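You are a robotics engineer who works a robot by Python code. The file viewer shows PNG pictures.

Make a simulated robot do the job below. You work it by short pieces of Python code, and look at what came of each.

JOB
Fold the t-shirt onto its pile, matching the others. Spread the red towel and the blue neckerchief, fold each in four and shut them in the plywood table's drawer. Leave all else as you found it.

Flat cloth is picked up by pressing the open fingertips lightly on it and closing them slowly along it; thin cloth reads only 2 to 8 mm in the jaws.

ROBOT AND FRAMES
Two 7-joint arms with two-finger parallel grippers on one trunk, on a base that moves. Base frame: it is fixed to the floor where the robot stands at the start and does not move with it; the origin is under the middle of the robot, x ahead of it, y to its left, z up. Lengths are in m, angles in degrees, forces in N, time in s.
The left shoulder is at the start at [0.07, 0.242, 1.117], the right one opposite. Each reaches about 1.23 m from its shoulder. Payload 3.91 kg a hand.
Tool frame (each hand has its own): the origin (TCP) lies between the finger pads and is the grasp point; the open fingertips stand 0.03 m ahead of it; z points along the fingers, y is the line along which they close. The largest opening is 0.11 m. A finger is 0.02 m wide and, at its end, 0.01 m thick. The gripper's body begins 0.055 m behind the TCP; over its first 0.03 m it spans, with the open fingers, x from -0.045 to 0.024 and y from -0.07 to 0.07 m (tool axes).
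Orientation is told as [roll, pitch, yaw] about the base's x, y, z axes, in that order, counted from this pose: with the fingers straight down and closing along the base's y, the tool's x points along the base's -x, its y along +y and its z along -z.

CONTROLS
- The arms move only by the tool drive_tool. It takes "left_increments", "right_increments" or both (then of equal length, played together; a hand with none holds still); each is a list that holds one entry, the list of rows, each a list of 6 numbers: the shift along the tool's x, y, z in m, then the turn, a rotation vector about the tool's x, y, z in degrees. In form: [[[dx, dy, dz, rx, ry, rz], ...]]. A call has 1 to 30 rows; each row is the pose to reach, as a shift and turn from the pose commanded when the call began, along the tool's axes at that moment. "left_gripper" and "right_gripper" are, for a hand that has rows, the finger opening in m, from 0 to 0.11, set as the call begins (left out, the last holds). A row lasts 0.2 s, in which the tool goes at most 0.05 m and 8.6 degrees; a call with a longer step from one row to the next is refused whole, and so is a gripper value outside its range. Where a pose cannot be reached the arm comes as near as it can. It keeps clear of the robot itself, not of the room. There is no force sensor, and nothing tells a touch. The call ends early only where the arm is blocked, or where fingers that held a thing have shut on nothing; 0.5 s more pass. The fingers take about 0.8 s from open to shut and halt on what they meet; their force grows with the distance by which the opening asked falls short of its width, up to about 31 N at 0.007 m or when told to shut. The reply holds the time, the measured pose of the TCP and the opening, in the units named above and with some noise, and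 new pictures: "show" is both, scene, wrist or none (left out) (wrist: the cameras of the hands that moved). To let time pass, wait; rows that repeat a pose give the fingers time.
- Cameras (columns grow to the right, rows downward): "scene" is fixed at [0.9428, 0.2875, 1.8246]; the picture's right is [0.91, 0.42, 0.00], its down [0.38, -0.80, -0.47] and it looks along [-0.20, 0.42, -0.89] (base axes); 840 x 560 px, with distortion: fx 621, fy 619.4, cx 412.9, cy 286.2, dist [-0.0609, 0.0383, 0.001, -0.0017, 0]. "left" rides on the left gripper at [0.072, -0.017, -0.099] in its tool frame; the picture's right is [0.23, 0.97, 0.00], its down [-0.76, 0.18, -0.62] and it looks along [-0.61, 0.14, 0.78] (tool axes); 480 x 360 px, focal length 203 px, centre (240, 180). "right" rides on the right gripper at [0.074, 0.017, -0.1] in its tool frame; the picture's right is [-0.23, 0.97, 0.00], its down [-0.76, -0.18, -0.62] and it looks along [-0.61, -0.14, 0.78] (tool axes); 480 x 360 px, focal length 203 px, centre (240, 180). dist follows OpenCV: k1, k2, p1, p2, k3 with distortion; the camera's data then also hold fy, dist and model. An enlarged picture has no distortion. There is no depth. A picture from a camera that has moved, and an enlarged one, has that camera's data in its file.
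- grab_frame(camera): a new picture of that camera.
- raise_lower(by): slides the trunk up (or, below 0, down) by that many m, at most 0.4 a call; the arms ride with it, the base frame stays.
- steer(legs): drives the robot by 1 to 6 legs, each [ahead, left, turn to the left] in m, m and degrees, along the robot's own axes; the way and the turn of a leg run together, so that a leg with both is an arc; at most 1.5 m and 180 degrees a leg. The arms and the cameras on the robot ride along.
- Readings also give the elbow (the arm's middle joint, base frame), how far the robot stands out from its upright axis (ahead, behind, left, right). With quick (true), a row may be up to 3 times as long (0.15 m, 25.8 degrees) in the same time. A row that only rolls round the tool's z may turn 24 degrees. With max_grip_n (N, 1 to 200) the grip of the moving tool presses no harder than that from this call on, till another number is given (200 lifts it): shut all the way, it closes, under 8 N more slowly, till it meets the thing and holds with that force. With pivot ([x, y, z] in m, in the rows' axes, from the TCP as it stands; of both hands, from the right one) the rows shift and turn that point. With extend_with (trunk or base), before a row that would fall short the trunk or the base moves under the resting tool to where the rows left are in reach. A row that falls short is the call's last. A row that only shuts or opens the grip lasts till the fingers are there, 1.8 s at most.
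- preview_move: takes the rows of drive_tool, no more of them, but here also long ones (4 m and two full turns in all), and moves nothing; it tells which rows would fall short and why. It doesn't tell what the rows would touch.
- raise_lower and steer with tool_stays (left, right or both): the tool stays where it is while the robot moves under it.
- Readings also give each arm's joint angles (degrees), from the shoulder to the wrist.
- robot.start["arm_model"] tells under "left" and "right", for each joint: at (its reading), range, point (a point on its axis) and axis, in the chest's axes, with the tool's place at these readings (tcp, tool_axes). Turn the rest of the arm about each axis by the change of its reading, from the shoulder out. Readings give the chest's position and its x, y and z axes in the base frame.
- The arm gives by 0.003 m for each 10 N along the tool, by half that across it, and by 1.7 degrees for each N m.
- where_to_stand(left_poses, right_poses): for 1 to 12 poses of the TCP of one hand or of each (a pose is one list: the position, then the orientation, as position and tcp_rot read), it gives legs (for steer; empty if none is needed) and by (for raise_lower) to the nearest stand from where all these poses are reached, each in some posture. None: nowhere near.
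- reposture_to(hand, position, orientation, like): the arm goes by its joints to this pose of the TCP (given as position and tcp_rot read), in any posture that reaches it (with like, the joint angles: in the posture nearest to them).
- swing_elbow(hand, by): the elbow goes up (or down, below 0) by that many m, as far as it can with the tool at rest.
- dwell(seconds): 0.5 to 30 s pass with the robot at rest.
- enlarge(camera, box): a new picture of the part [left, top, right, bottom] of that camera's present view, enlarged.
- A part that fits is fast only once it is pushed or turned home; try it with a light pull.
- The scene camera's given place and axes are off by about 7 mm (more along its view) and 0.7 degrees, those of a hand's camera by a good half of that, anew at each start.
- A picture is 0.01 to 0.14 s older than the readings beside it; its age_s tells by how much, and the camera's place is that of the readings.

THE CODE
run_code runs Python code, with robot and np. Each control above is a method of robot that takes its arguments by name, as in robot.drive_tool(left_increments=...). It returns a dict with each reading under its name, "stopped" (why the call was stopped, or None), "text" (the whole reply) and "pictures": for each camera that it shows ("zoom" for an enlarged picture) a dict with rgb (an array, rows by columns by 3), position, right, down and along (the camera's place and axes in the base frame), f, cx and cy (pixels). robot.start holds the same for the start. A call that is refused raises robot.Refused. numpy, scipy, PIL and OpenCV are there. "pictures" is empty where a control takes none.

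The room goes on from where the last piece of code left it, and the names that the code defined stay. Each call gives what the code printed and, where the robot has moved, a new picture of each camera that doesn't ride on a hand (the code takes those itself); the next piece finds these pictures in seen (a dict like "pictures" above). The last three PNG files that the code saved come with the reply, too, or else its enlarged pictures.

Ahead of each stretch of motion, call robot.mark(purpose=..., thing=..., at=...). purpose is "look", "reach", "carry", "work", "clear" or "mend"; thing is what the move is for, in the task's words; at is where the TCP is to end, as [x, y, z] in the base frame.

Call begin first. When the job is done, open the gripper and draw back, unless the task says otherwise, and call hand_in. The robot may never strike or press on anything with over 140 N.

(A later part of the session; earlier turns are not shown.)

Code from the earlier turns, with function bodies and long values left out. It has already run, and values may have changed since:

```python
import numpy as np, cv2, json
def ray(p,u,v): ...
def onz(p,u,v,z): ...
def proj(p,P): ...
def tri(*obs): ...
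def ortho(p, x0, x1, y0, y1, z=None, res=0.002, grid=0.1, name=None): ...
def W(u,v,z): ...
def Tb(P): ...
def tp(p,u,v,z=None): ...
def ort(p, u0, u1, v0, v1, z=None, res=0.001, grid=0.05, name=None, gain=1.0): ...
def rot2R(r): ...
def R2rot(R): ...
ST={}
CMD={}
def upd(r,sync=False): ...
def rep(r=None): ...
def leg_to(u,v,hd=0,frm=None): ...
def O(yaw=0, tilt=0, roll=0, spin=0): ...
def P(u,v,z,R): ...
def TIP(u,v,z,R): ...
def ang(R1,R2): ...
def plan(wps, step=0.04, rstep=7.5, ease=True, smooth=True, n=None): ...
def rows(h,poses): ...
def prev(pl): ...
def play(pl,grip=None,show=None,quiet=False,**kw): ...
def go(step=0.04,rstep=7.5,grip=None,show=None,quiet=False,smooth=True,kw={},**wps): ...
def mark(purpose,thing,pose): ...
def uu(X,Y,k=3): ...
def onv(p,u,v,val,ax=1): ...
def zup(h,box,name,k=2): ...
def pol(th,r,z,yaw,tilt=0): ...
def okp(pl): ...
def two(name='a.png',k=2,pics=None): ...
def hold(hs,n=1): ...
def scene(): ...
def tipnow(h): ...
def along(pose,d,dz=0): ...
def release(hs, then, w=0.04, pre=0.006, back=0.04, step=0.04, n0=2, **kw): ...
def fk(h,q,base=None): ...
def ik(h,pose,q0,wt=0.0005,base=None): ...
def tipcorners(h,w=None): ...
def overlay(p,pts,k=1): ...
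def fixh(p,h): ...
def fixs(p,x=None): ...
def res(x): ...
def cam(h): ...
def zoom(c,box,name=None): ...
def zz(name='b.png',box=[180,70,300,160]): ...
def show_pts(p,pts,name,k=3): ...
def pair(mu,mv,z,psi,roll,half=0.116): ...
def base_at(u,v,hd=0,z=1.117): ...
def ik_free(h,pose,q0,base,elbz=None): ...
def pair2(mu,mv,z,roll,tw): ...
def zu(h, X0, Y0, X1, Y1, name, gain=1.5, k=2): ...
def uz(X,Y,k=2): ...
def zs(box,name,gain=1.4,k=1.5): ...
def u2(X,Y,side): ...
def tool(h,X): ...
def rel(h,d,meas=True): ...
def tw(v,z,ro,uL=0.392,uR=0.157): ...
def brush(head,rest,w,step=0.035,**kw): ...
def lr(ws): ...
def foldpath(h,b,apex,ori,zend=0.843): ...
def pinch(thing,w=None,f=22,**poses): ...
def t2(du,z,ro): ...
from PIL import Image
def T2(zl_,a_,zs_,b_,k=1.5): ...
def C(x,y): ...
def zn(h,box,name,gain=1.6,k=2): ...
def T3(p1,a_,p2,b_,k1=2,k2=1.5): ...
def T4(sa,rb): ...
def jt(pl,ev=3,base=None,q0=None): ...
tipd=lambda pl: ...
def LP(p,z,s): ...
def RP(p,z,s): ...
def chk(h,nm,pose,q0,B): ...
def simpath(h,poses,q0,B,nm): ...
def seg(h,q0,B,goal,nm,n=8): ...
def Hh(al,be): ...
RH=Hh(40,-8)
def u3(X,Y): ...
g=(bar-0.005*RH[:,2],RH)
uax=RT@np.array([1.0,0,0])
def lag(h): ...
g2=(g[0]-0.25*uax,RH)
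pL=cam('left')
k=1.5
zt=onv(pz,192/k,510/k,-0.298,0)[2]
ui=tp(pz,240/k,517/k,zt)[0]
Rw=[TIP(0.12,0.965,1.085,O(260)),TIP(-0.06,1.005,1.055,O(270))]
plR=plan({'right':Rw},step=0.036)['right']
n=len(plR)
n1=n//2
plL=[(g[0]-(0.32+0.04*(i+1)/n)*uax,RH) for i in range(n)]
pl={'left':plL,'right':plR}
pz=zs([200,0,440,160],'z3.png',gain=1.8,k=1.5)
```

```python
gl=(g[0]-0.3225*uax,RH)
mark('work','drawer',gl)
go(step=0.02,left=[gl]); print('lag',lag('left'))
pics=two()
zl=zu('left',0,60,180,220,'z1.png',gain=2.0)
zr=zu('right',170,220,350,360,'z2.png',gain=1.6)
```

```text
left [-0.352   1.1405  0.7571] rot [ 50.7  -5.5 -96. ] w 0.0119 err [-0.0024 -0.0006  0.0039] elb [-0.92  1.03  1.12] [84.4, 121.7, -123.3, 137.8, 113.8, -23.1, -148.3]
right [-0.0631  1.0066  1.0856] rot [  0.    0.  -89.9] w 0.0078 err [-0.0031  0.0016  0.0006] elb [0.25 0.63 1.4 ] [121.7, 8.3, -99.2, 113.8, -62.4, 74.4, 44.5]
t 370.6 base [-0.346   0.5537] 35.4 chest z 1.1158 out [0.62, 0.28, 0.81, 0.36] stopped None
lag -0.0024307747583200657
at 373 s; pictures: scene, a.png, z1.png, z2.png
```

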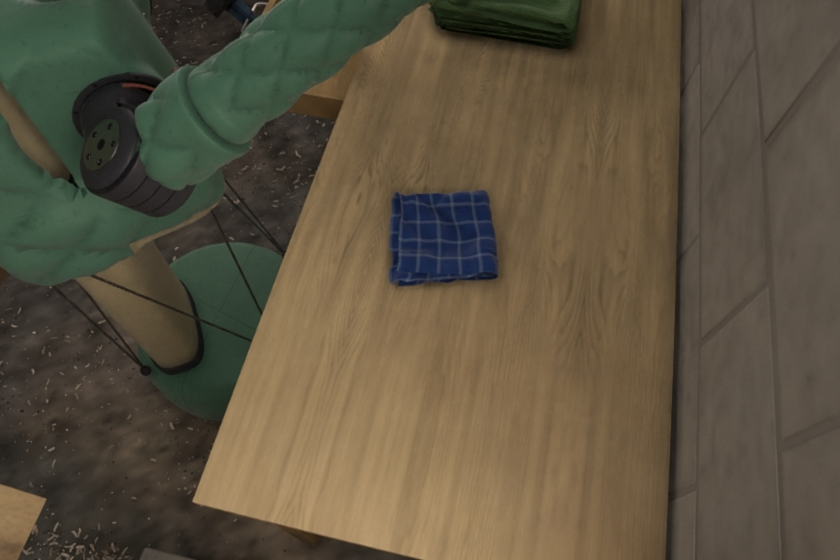

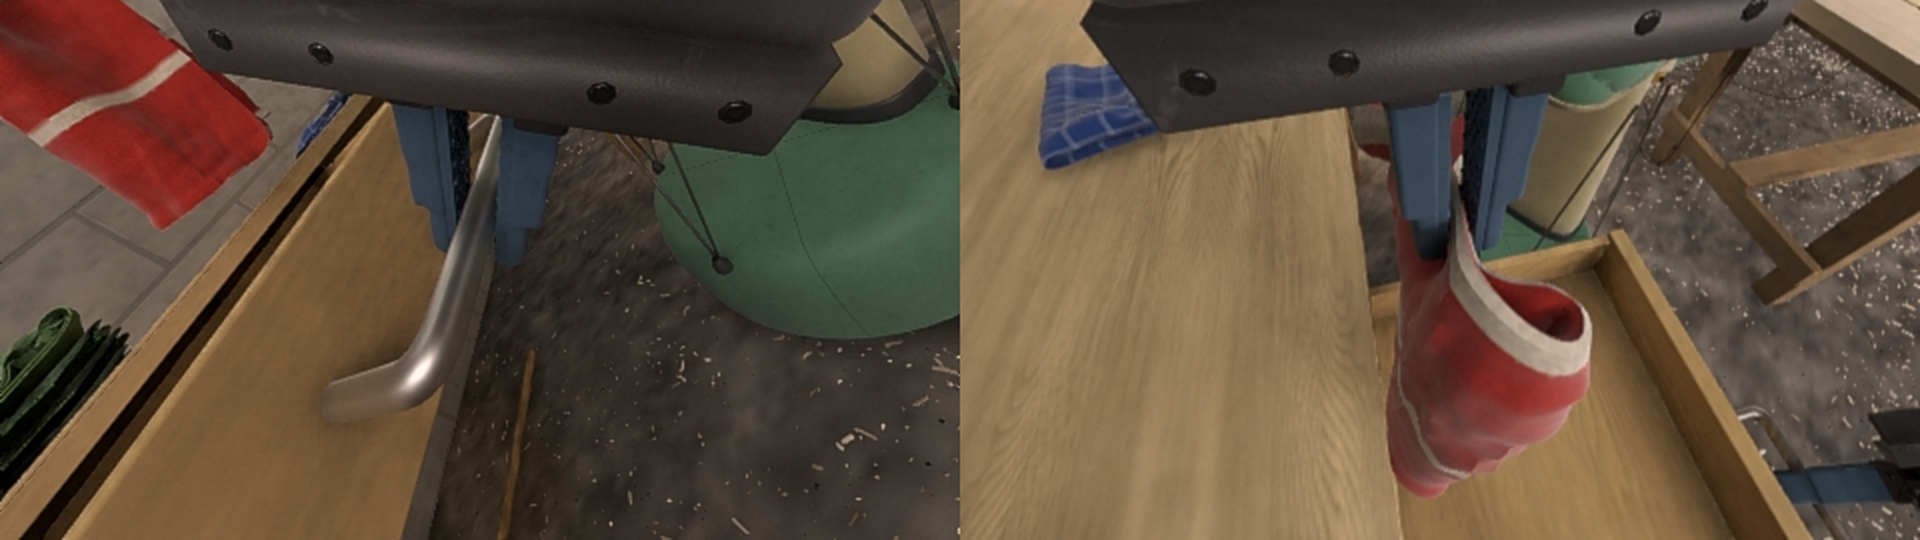

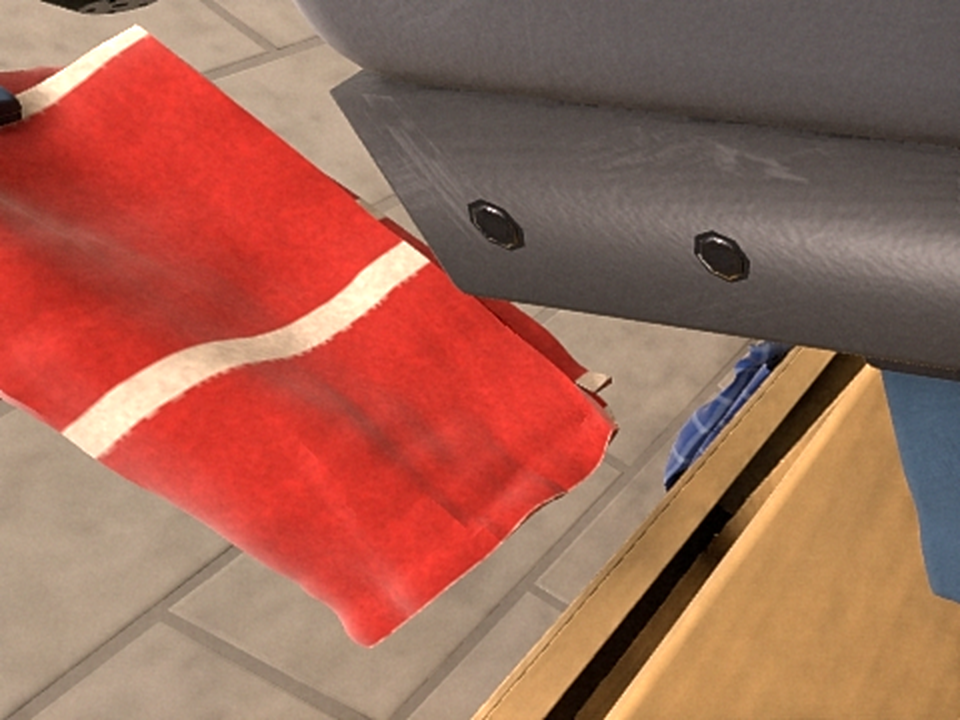

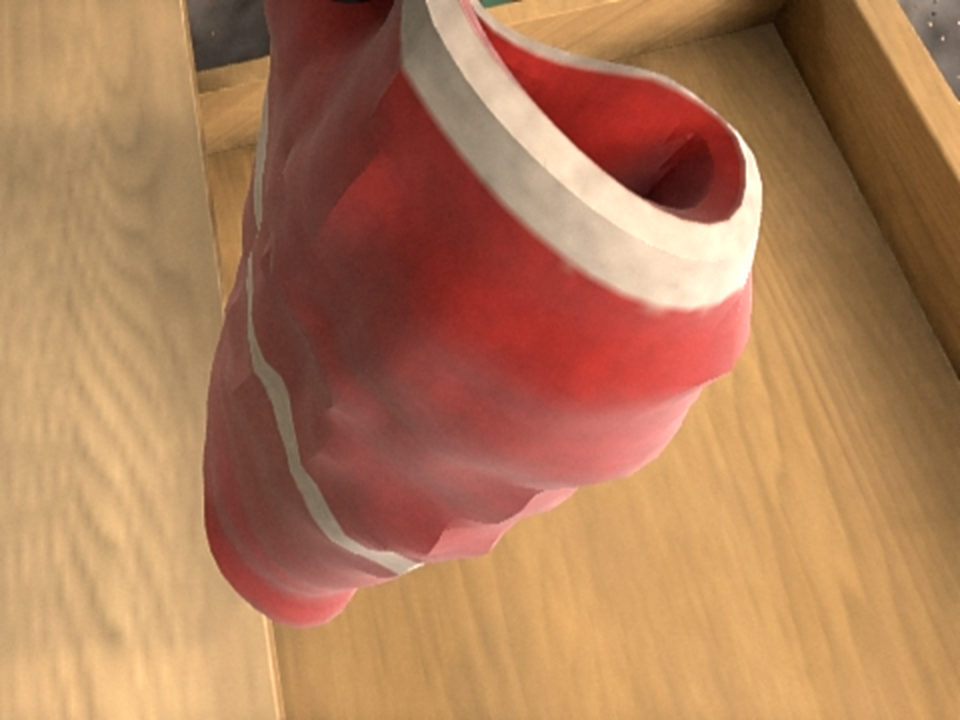

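```python
r=tri((zl,)+tuple(uz(372,647)),(zr,)+tuple(uz(320,622))); print('low corner',np.round(Tb(r[0]),4),r[1])
lc=Tb(r[0])
print('other low',np.round(onv(zl,*uz(615,430),lc[0]-0.01,0),3),np.round(onv(zl,*uz(610,378),lc[0],0),3),'top -v',np.round(onv(zl,*uz(137,27),-0.07,0),3))
print('drawer inner corner top',np.round(tp(pics[1],*u2(1610,238,'r'),0.786),3),'floor corner',np.round(tp(zr,*uz(775,22),0.726),3),'floor front',np.round(tp(zr,*uz(958,378),0.726),3),'floor side',np.round(tp(zr,*uz(205,153),0.726),3),'table edge',np.round(tp(zr,*uz(232,400),0.82),3))
```

```text
low corner [-0.024   1.0761  0.8542] [0.0017, 0.0017]
other low [-0.034  0.936  0.847] [-0.024  0.904  0.867] top -v [-0.07   0.94   1.058]
drawer inner corner top [-0.271  0.898  0.786] floor corner [-0.267  0.905  0.726] floor front [-0.27   1.058  0.726] floor side [0.004 0.907 0.726] table edge [-0.005  1.02   0.82 ]
at 373 s; pictures: none, as the robot has not moved
```

```python
path=[(-0.078,1.028,1.02,0),(-0.070,1.032,0.965,2),(-0.066,1.032,0.925,5),(-0.098,1.032,0.872,12),(-0.160,1.032,0.800,16),(-0.203,1.032,0.757,14),(-0.213,1.032,0.745,12)]
Rw=[TIP(u,v,z,O(270,0,r_)) for u,v,z,r_ in path]
plR=plan({'right':Rw},step=0.026)['right']; n=len(plR)
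pm=np.array(ST['left_position']); tgt=(CMD['left'][0]+0.8*(pm-CMD['left'][0]),RH)
plL=[(CMD['left'][0]+(tgt[0]-CMD['left'][0])*min(1,(i+1)/3),RH) for i in range(n)]
pl={'left':plL,'right':plR}
assert okp(pl)
mark('carry','red towel',Rw[-1])
play(pl)
pics=two()
pz=zs([200,0,440,160],'z3.png',gain=1.8,k=1.5)
```

```text
PREVIEW 16 rows: every row is in reach
left [-0.3518  1.1406  0.757 ] rot [ 50.4  -5.6 -96. ] w 0.0119 err [-0.0003 -0.0001  0.0007] elb [-0.91  1.03  1.12] [83.7, 121.6, -122.8, 138.2, 113.0, -22.7, -147.4]
right [-0.2214  1.0332  0.7752] rot [ 12.6   0.1 -90.2] w 0.0077 err [-0.0021  0.0012  0.0009] elb [0.15 0.84 1.17] [97.7, -16.8, -111.2, 110.0, -95.6, 77.4, 72.7]
t 377.7 base [-0.3456  0.5538] 35.3 chest z 1.1165 out [0.67, 0.28, 0.82, 0.32] stopped None
at 378 s; pictures: scene, a.png, z3.png
```

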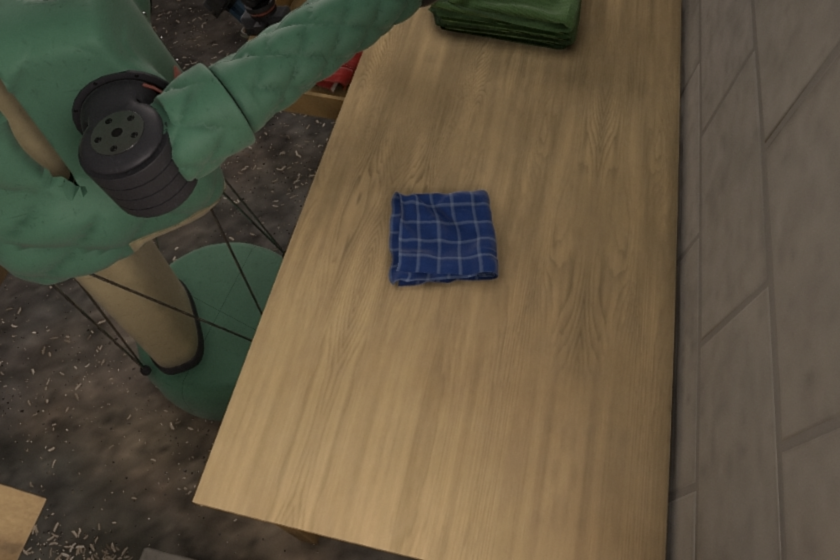

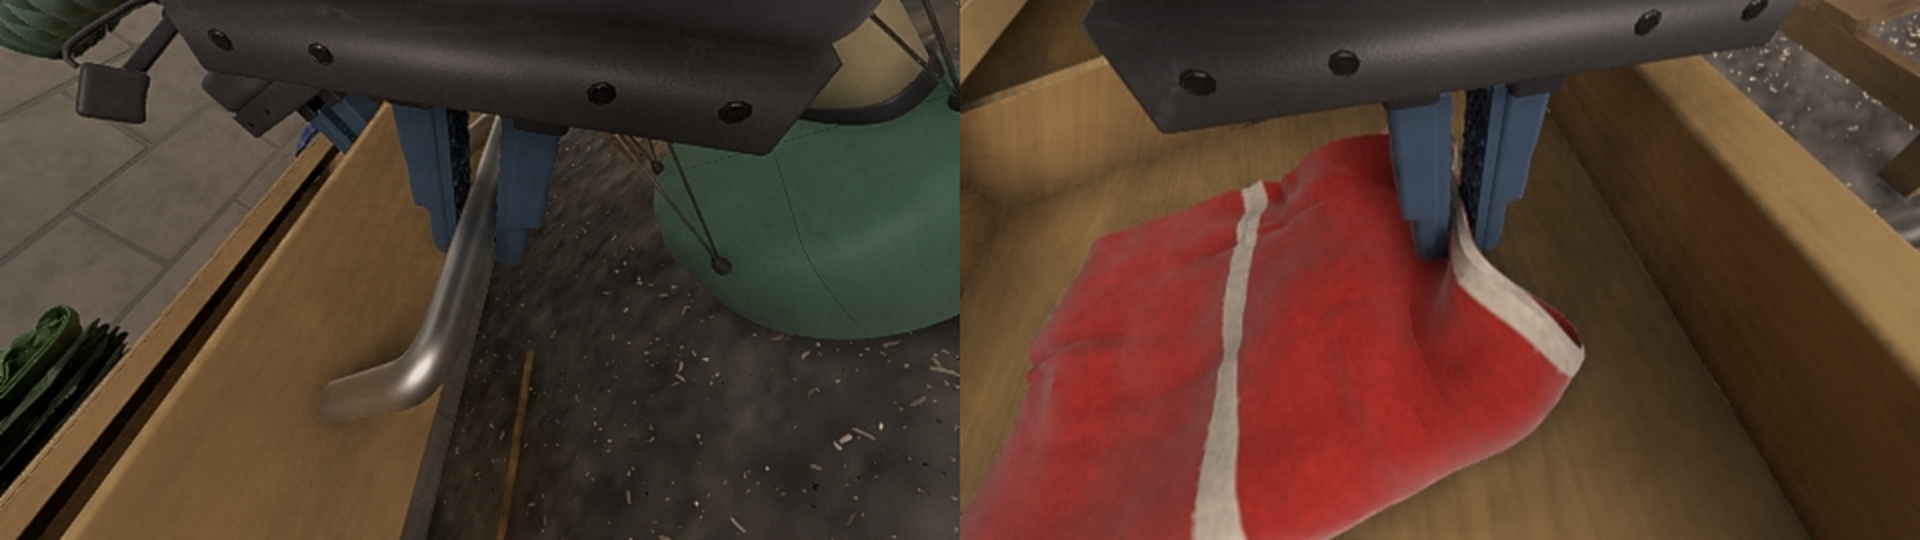

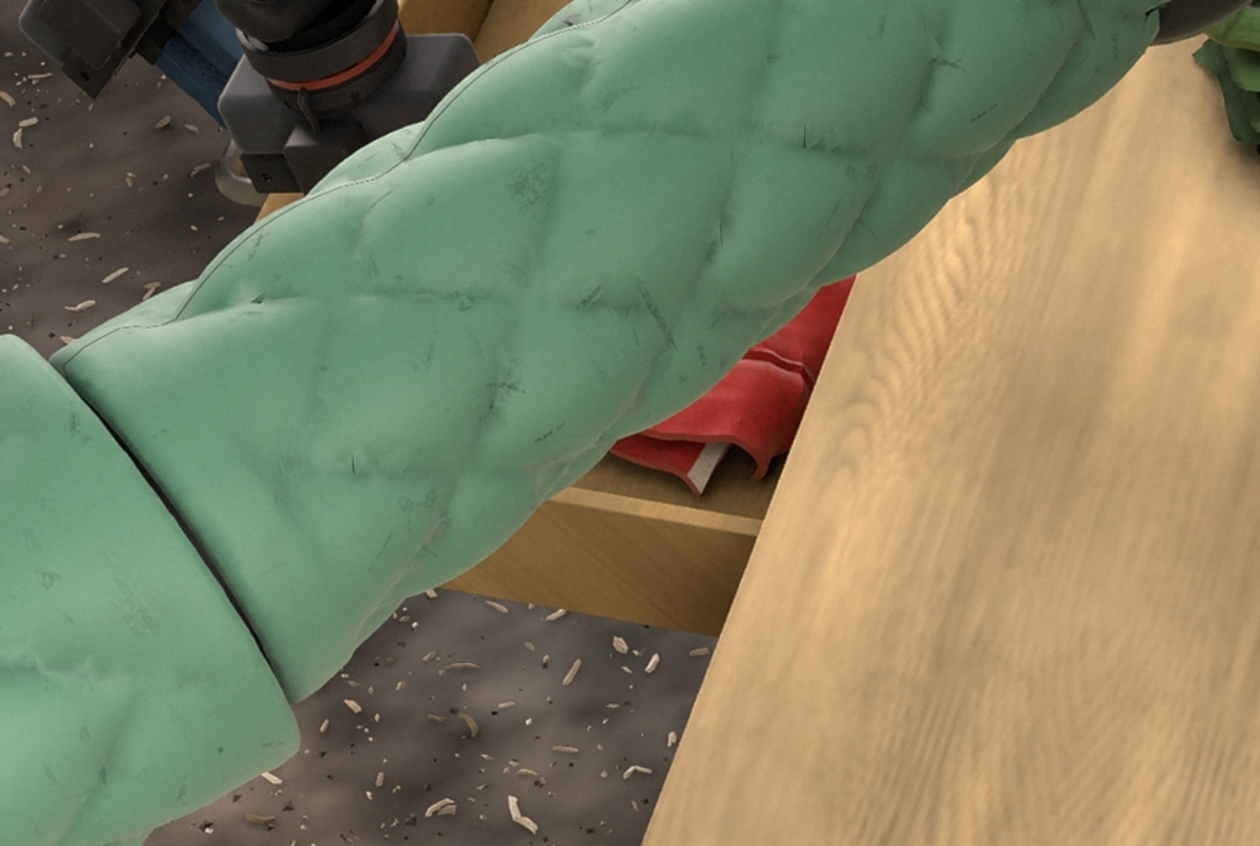

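```python
for z in (0.720,0.726): print(z,'floor line',np.round(tp(pics[1],*u2(1640,287,'r'),z),3),np.round(tp(pics[1],*u2(1808,537,'r'),z),3),'back corner',np.round(tp(pics[1],*u2(1010,210,'r'),z),3),'side',np.round(tp(pics[1],*u2(1170,143,'r'),z),3))
for z in (0.788,0.792): print(z,'top inner',np.round(tp(pics[1],*u2(1645,72,'r'),z),3),np.round(tp(pics[1],*u2(1918,322,'r'),z),3))
ort(pics[1],-0.32,0.12,0.86,1.2,z=0.74,res=0.0005,grid=0.05,name='o.png',gain=1.6)
```

```text
0.72 floor line [-0.274  1.064  0.72 ] [-0.28   1.135  0.72 ] back corner [0.054 0.906 0.72 ] side [-0.054  0.894  0.72 ]
0.726 floor line [-0.272  1.065  0.726] [-0.278  1.134  0.726] back corner [0.044 0.914 0.726] side [-0.06   0.902  0.726]
0.788 top inner [-0.283  1.026  0.788] [-0.291  1.102  0.788]
0.792 top inner [-0.28   1.03   0.792] [-0.288  1.102  0.792]
at 378 s; pictures: o.png
```

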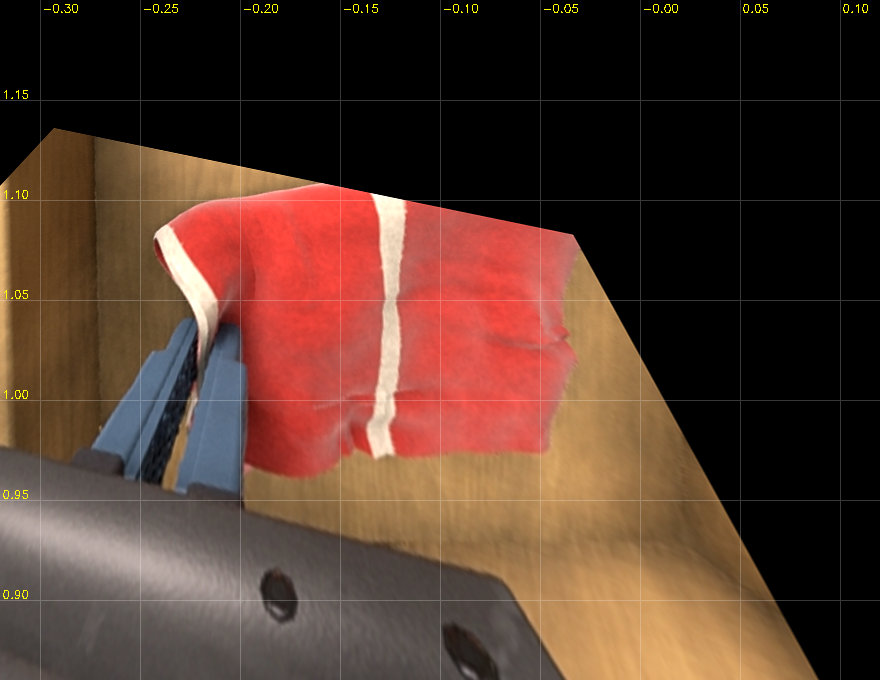

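```python
pS=scene()
e1=tp(pS,487,193,0.835);e2=tp(pS,497,277,0.835);print(e1,e2)
head={'right':[CMD['right'],TIP(-0.215,1.032,0.745,O(270,0,10))]}
rest={'right':[TIP(-0.238,1.032,0.744,O(270,0,0)),TIP(-0.240,1.032,0.80,O(270,0,0)),TIP(-0.19,1.0,0.90,O(271)),TIP(0.10,0.80,0.95,O(275)),TIP(0.31,0.62,0.92,O(280)),TIP(0.366,0.582,0.875,O(282))]}
mark('clear','red towel',rest['right'][2])
st0=dict(CMD);CMD['right']=head['right'][-1];pl=plan(rest,step=0.04);CMD.update(st0)
rowsR=head['right']+pl['right']; assert okp({'right':rowsR})
# first part: release and rise above the drawer, where the hand camera sees the towel
i1=[i for i,p_ in enumerate(rowsR) if Tb(p_[0])[2]>0.925][0]
play({'right':rowsR[:i1+1]},grip={'right':0.03})
pics=two()
```

```text
[0.3369 0.6782 0.835 ] [0.3874 0.4969 0.835 ]
PREVIEW 27 rows: every row is in reach
left [-0.3518  1.1406  0.757 ] rot [ 50.4  -5.6 -96. ] w 0.0119 err [-0.0003 -0.0001  0.0007] elb [-0.92  1.03  1.12] [83.9, 121.7, -122.9, 138.1, 113.2, -22.9, -147.7]
right [-0.1951  1.0037  0.9267] rot [  0.1  -0.1 -89.2] w 0.0297 err [0.     0.0004 0.    ] elb [0.24 0.76 1.22] [101.3, -4.4, -96.6, 117.7, -83.7, 78.3, 65.3]
t 380.8 base [-0.3455  0.5537] 35.3 chest z 1.1163 out [0.69, 0.28, 0.81, 0.31] stopped None
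at 381 s; pictures: scene, a.png
```

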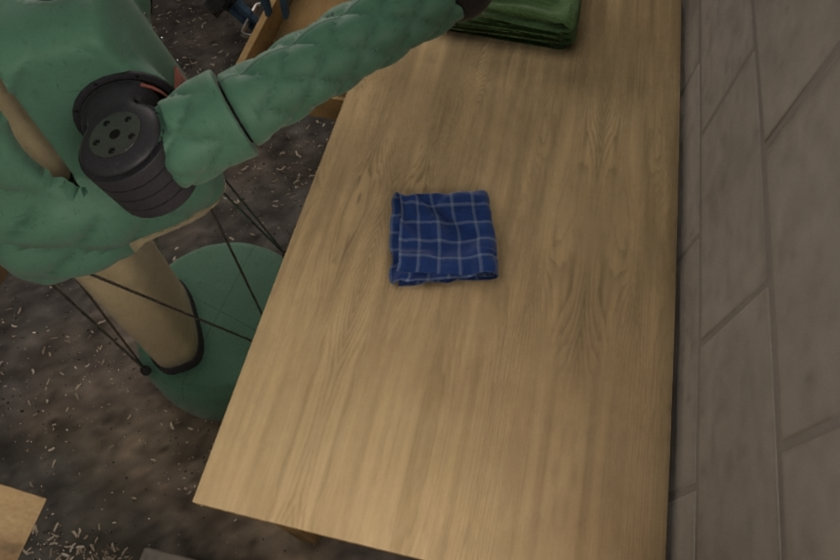

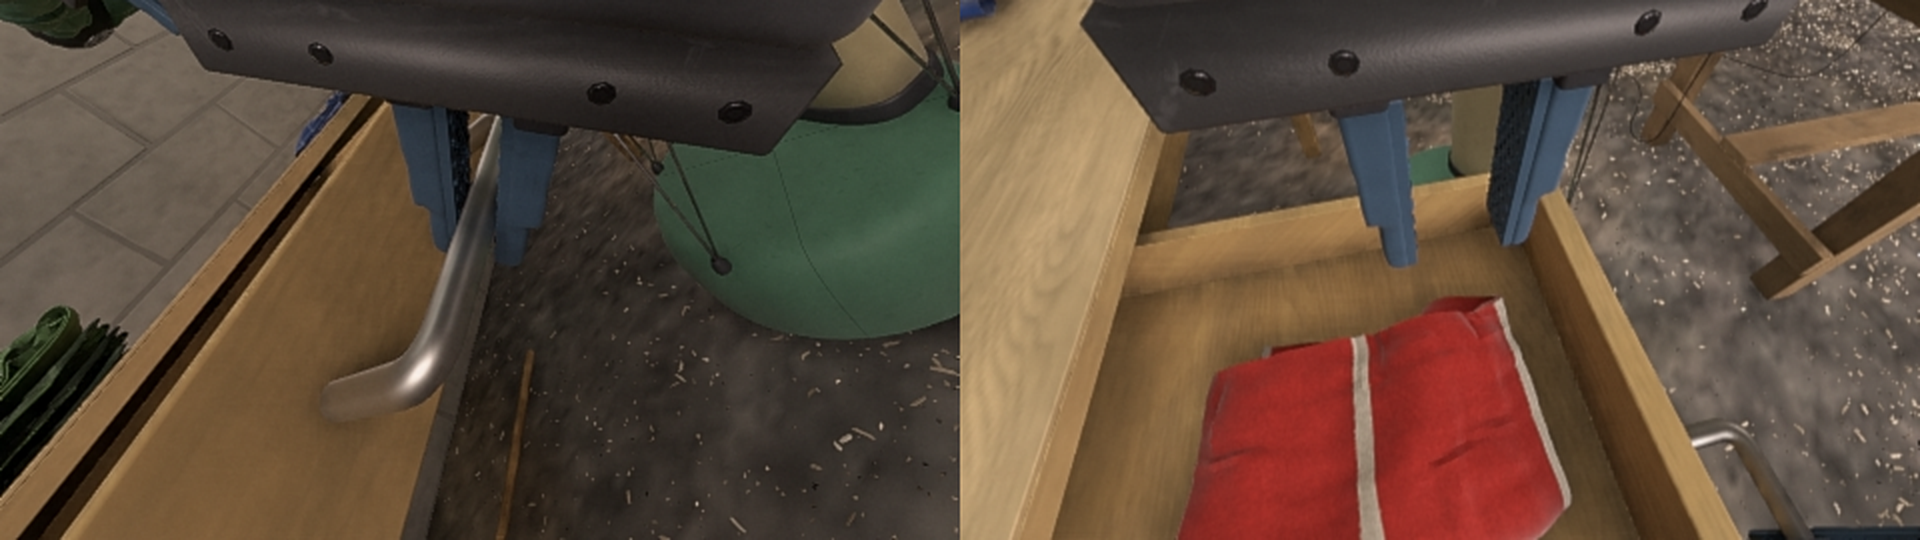

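```python
Rw=[TIP(0.06,0.83,0.945,O(275)),TIP(0.29,0.63,0.915,O(282)),TIP(0.352,0.586,0.872,O(285))]
pl=plan({'right':Rw},step=0.042)
assert okp(pl)
mark('reach','blue neckerchief',Rw[-1])
play(pl,grip={'right':0.044})
pics=two()
ort(pics[1],0.15,0.45,0.42,0.72,z=0.835,res=0.0004,grid=0.02,name='o.png',gain=1.6)
pz=zs([210,0,410,130],'z3.png',gain=1.6,k=1.5)
```

```text
PREVIEW 18 rows: every row is in reach
left [-0.3518  1.1406  0.757 ] rot [ 50.4  -5.5 -95.9] w 0.0119 err [-0.0003 -0.0001  0.0007] elb [-0.92  1.03  1.12] [84.5, 121.8, -123.3, 137.5, 114.0, -23.5, -148.4]
right [0.3509 0.586  0.9026] rot [  0.1   0.1 -75.3] w 0.0437 err [-0.0011 -0.      0.0006] elb [0.3  0.09 1.14] [100.3, 73.7, -104.2, 127.1, -90.5, 84.6, -16.4]
t 385.4 base [-0.3455  0.5537] 35.3 chest z 1.1153 out [0.65, 0.28, 0.81, 0.84] stopped None
at 385 s; pictures: scene, a.png, o.png, z3.png
```

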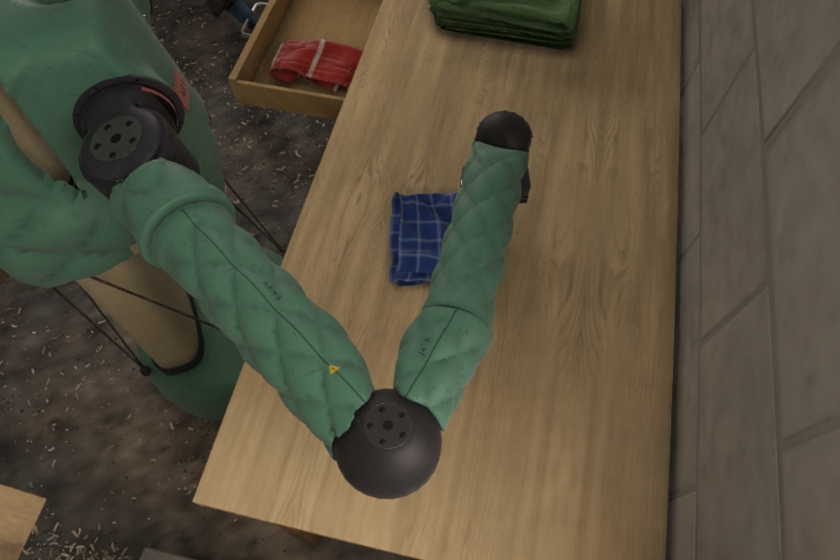

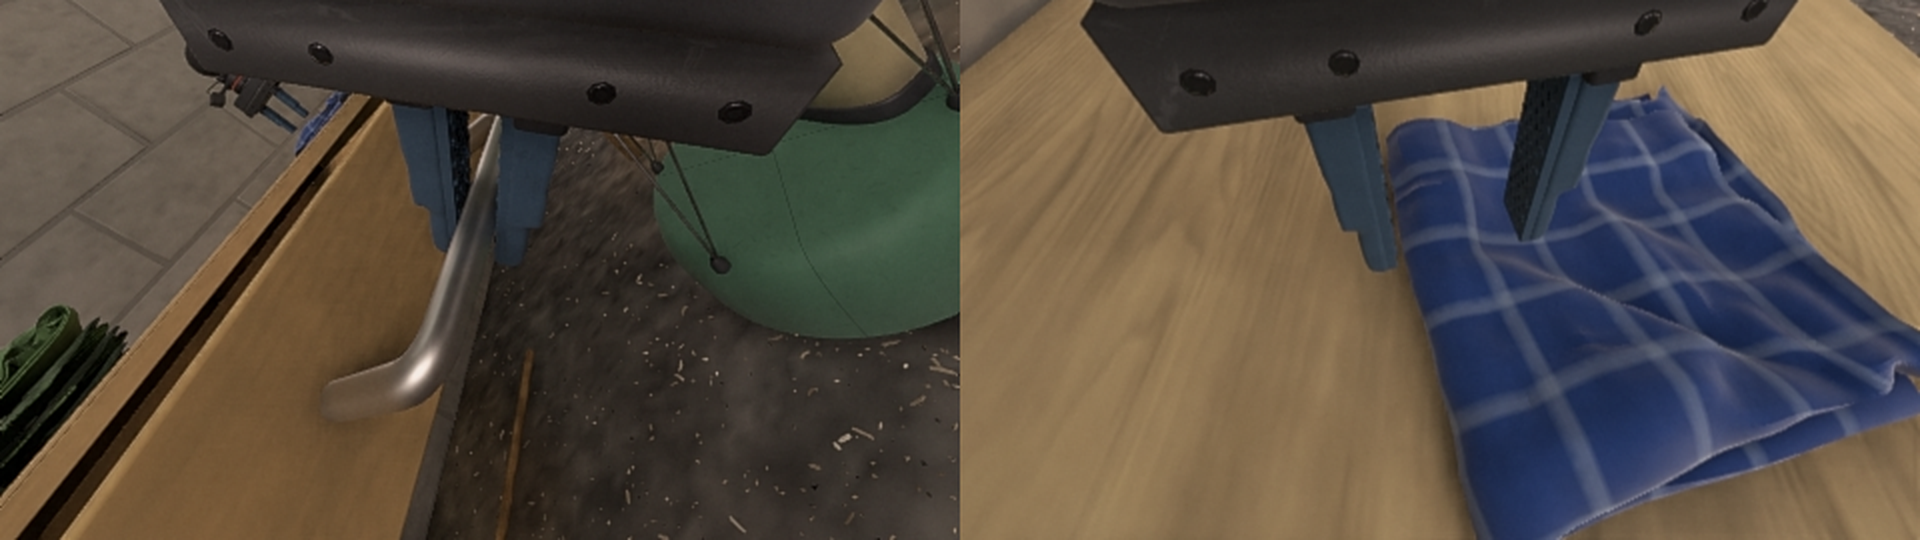

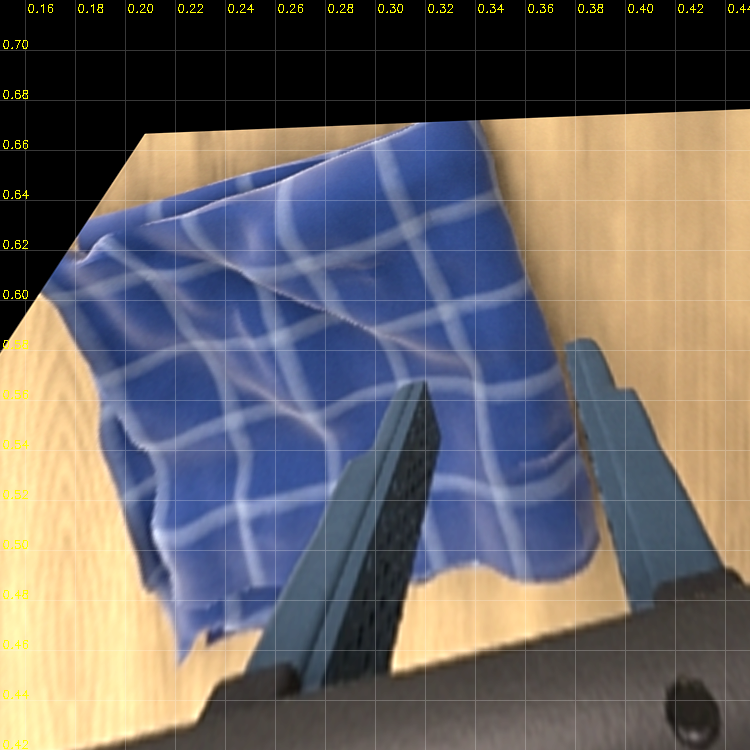

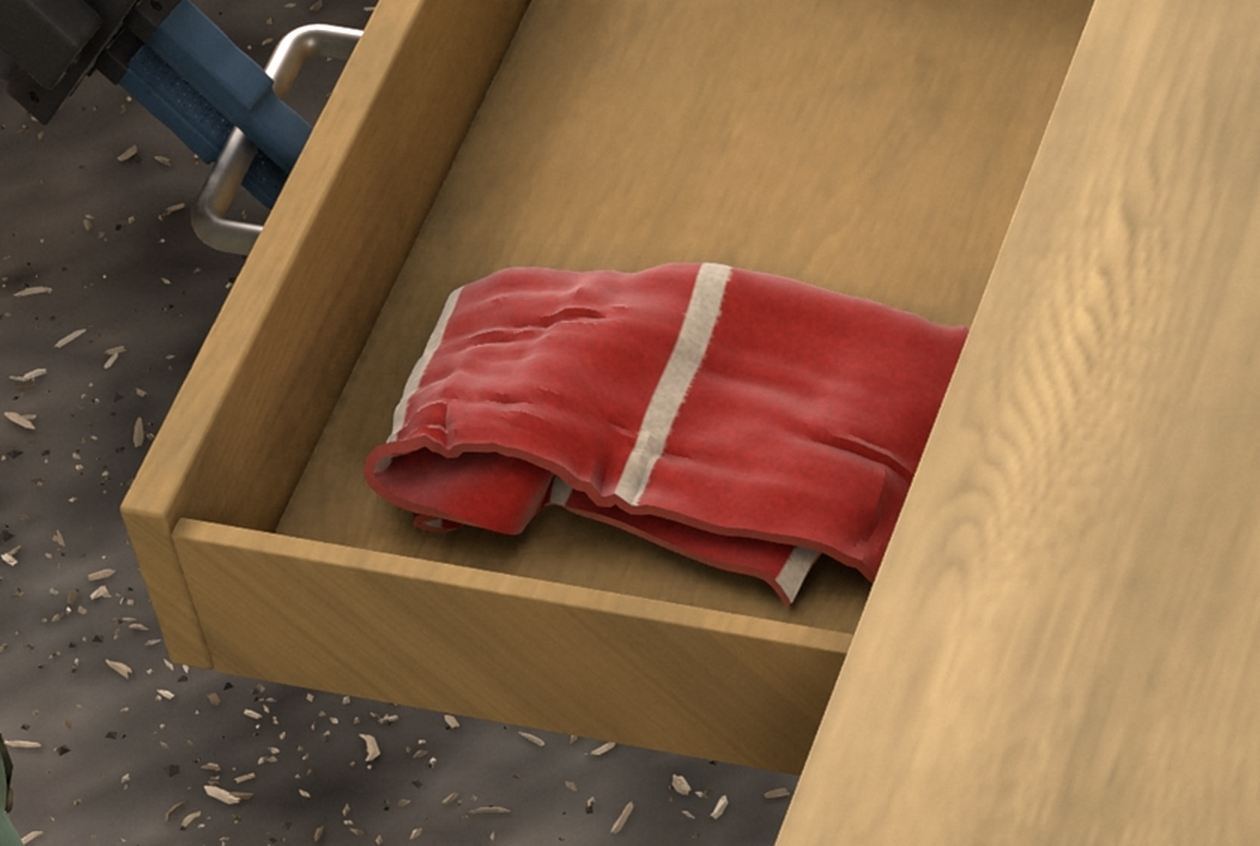

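```python
pz=zs([262,30,362,100],'z3.png',gain=1.9,k=1.8)
ort(pz,-0.30,0.0,0.92,1.17,z=0.74,res=0.0003,grid=0.025,name='o.png',gain=1.7)
```

```text
at 385 s; pictures: z3.png, o.png
```

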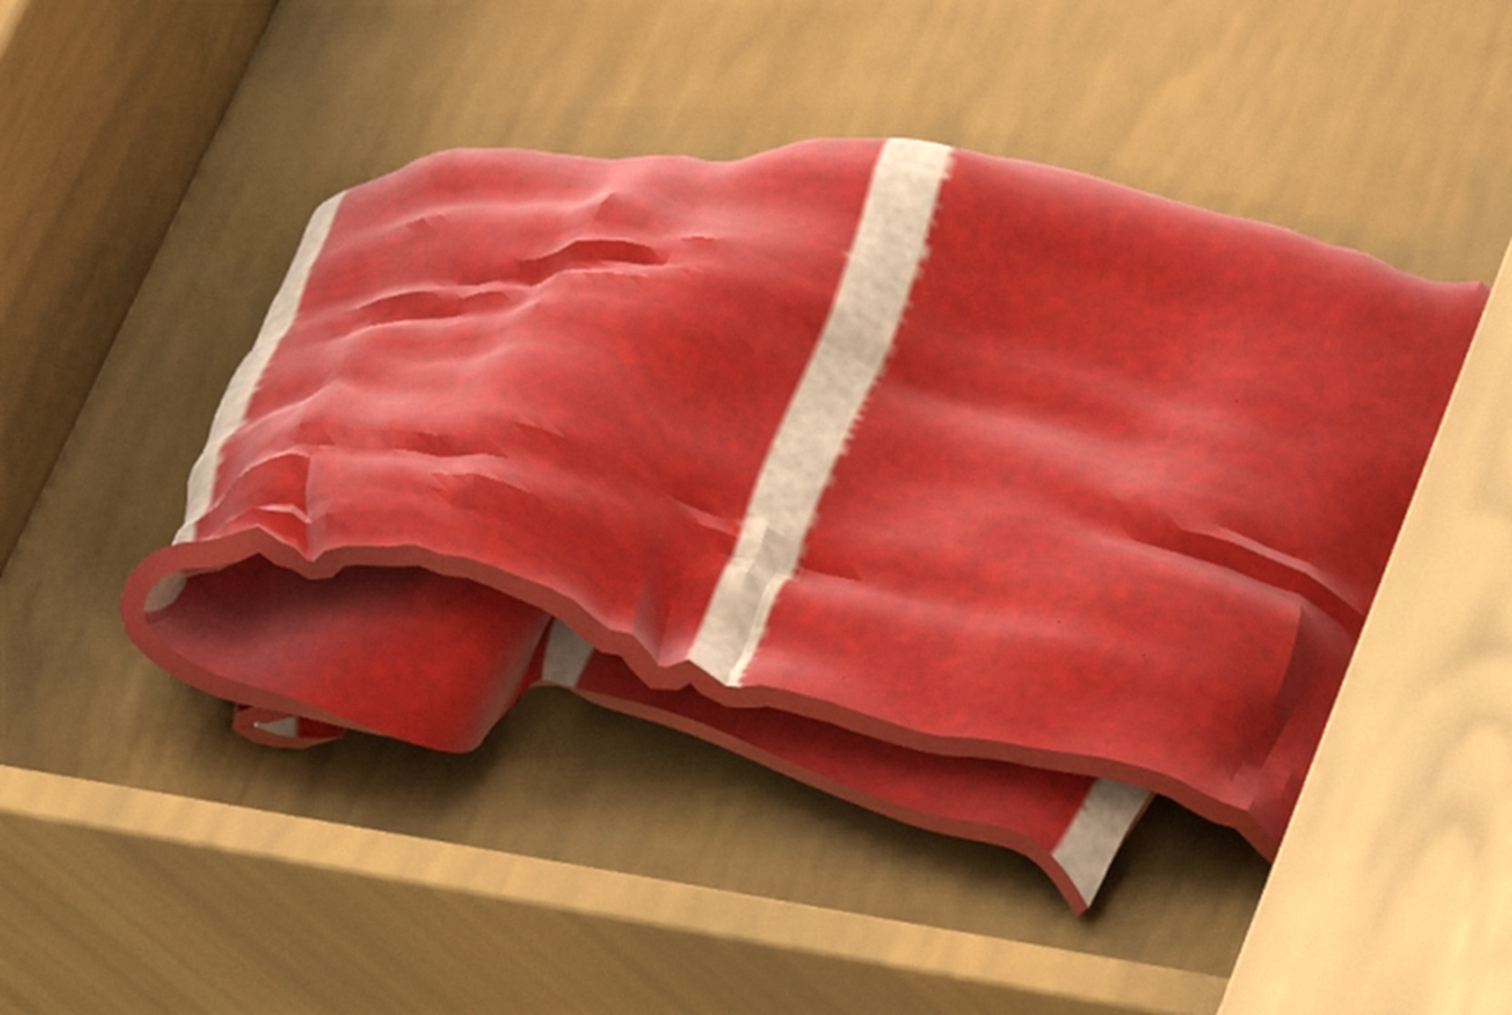

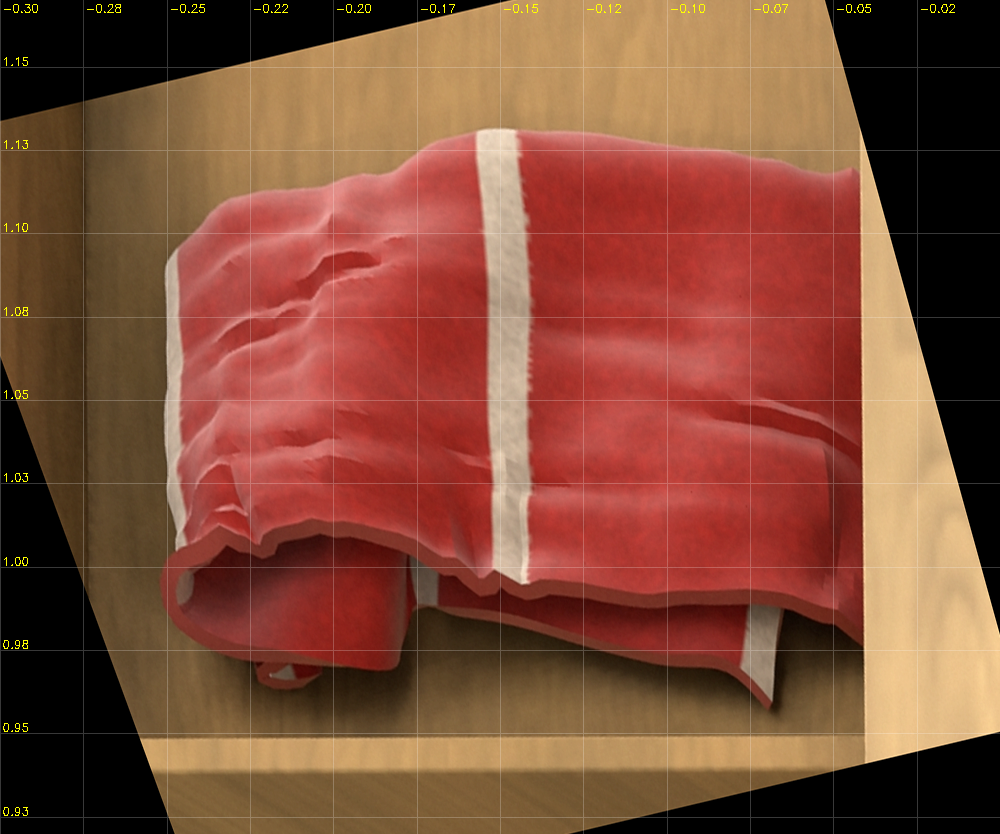

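```python
pinch('blue neckerchief',w=0.039,f=28,right=TIP(0.3555,0.582,0.8215,O(284,0,-5)))
zr=zu('right',150,150,400,338,'z2.png',gain=1.9)
```

```text
left [-0.3518  1.1406  0.757 ] rot [ 50.3  -5.5 -95.9] w 0.0119 err [-0.0003 -0.0001  0.0007] elb [-0.92  1.03  1.12] [84.6, 121.5, -123.8, 137.3, 114.0, -23.2, -148.6]
right [0.3569 0.583  0.8527] rot [ -5.    0.1 -76. ] w 0.0031 err [-0.0012  0.0003  0.0013] elb [0.3  0.1  1.13] [96.1, 72.7, -106.0, 123.7, -89.5, 81.8, -18.4]
t 389.5 base [-0.3455  0.5537] 35.3 chest z 1.1186 out [0.67, 0.28, 0.81, 0.84] stopped None
at 390 s; pictures: scene, z2.png
```

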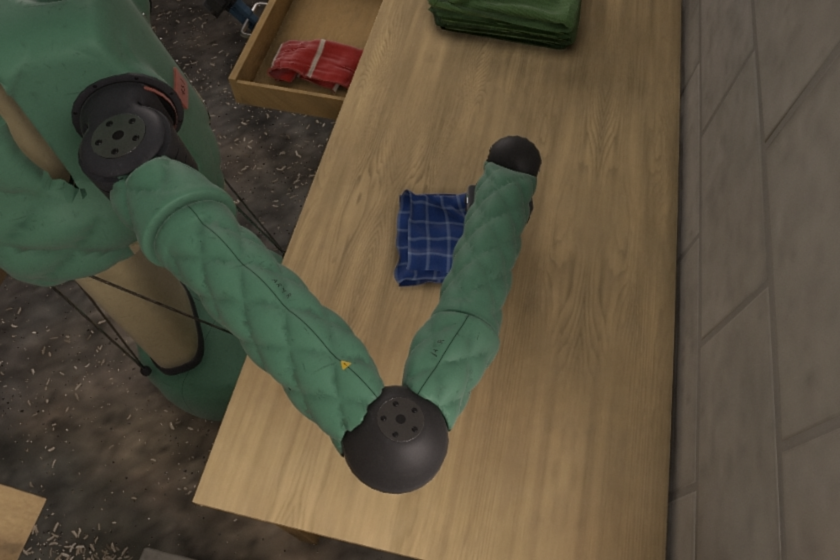

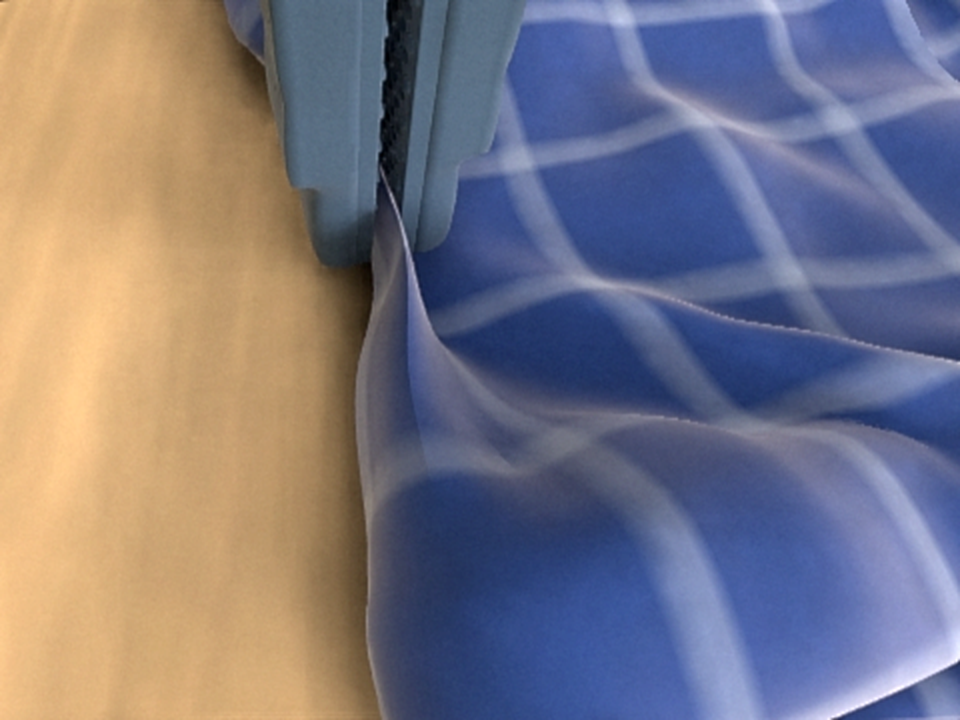

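```python
Rw=[TIP(0.335,0.577,0.885,O(284,0,-3)),TIP(0.285,0.575,0.965,O(286)),TIP(0.24,0.62,1.04,O(295))]
pl=plan({'right':Rw},step=0.03)
assert okp(pl)
mark('carry','blue neckerchief',Rw[-1])
play(pl,grip={'right':0.0},max_grip_n=30)
pics=two()
zl=zu('left',80,110,190,192,'z1.png',gain=2.2)
pz=zs([340,100,520,290],'z3.png',gain=1.9,k=1.5)
```

```text
PREVIEW 10 rows: every row is in reach
left [-0.3518  1.1406  0.757 ] rot [ 50.3  -5.5 -95.9] w 0.0119 err [-0.0003 -0.0001  0.0007] elb [-0.92  1.03  1.12] [84.5, 121.7, -123.4, 137.5, 114.0, -23.4, -148.4]
right [0.2392 0.6208 1.0702] rot [  0.   -0.1 -65.2] w 0.0029 err [-0.0008  0.0008  0.0002] elb [0.31 0.13 1.2 ] [112.3, 67.8, -94.6, 135.1, -72.8, 95.4, -11.8]
t 392.4 base [-0.3455  0.5537] 35.3 chest z 1.1161 out [0.58, 0.28, 0.81, 0.81] stopped None
at 395 s; pictures: scene, a.png, z1.png, z3.png
```

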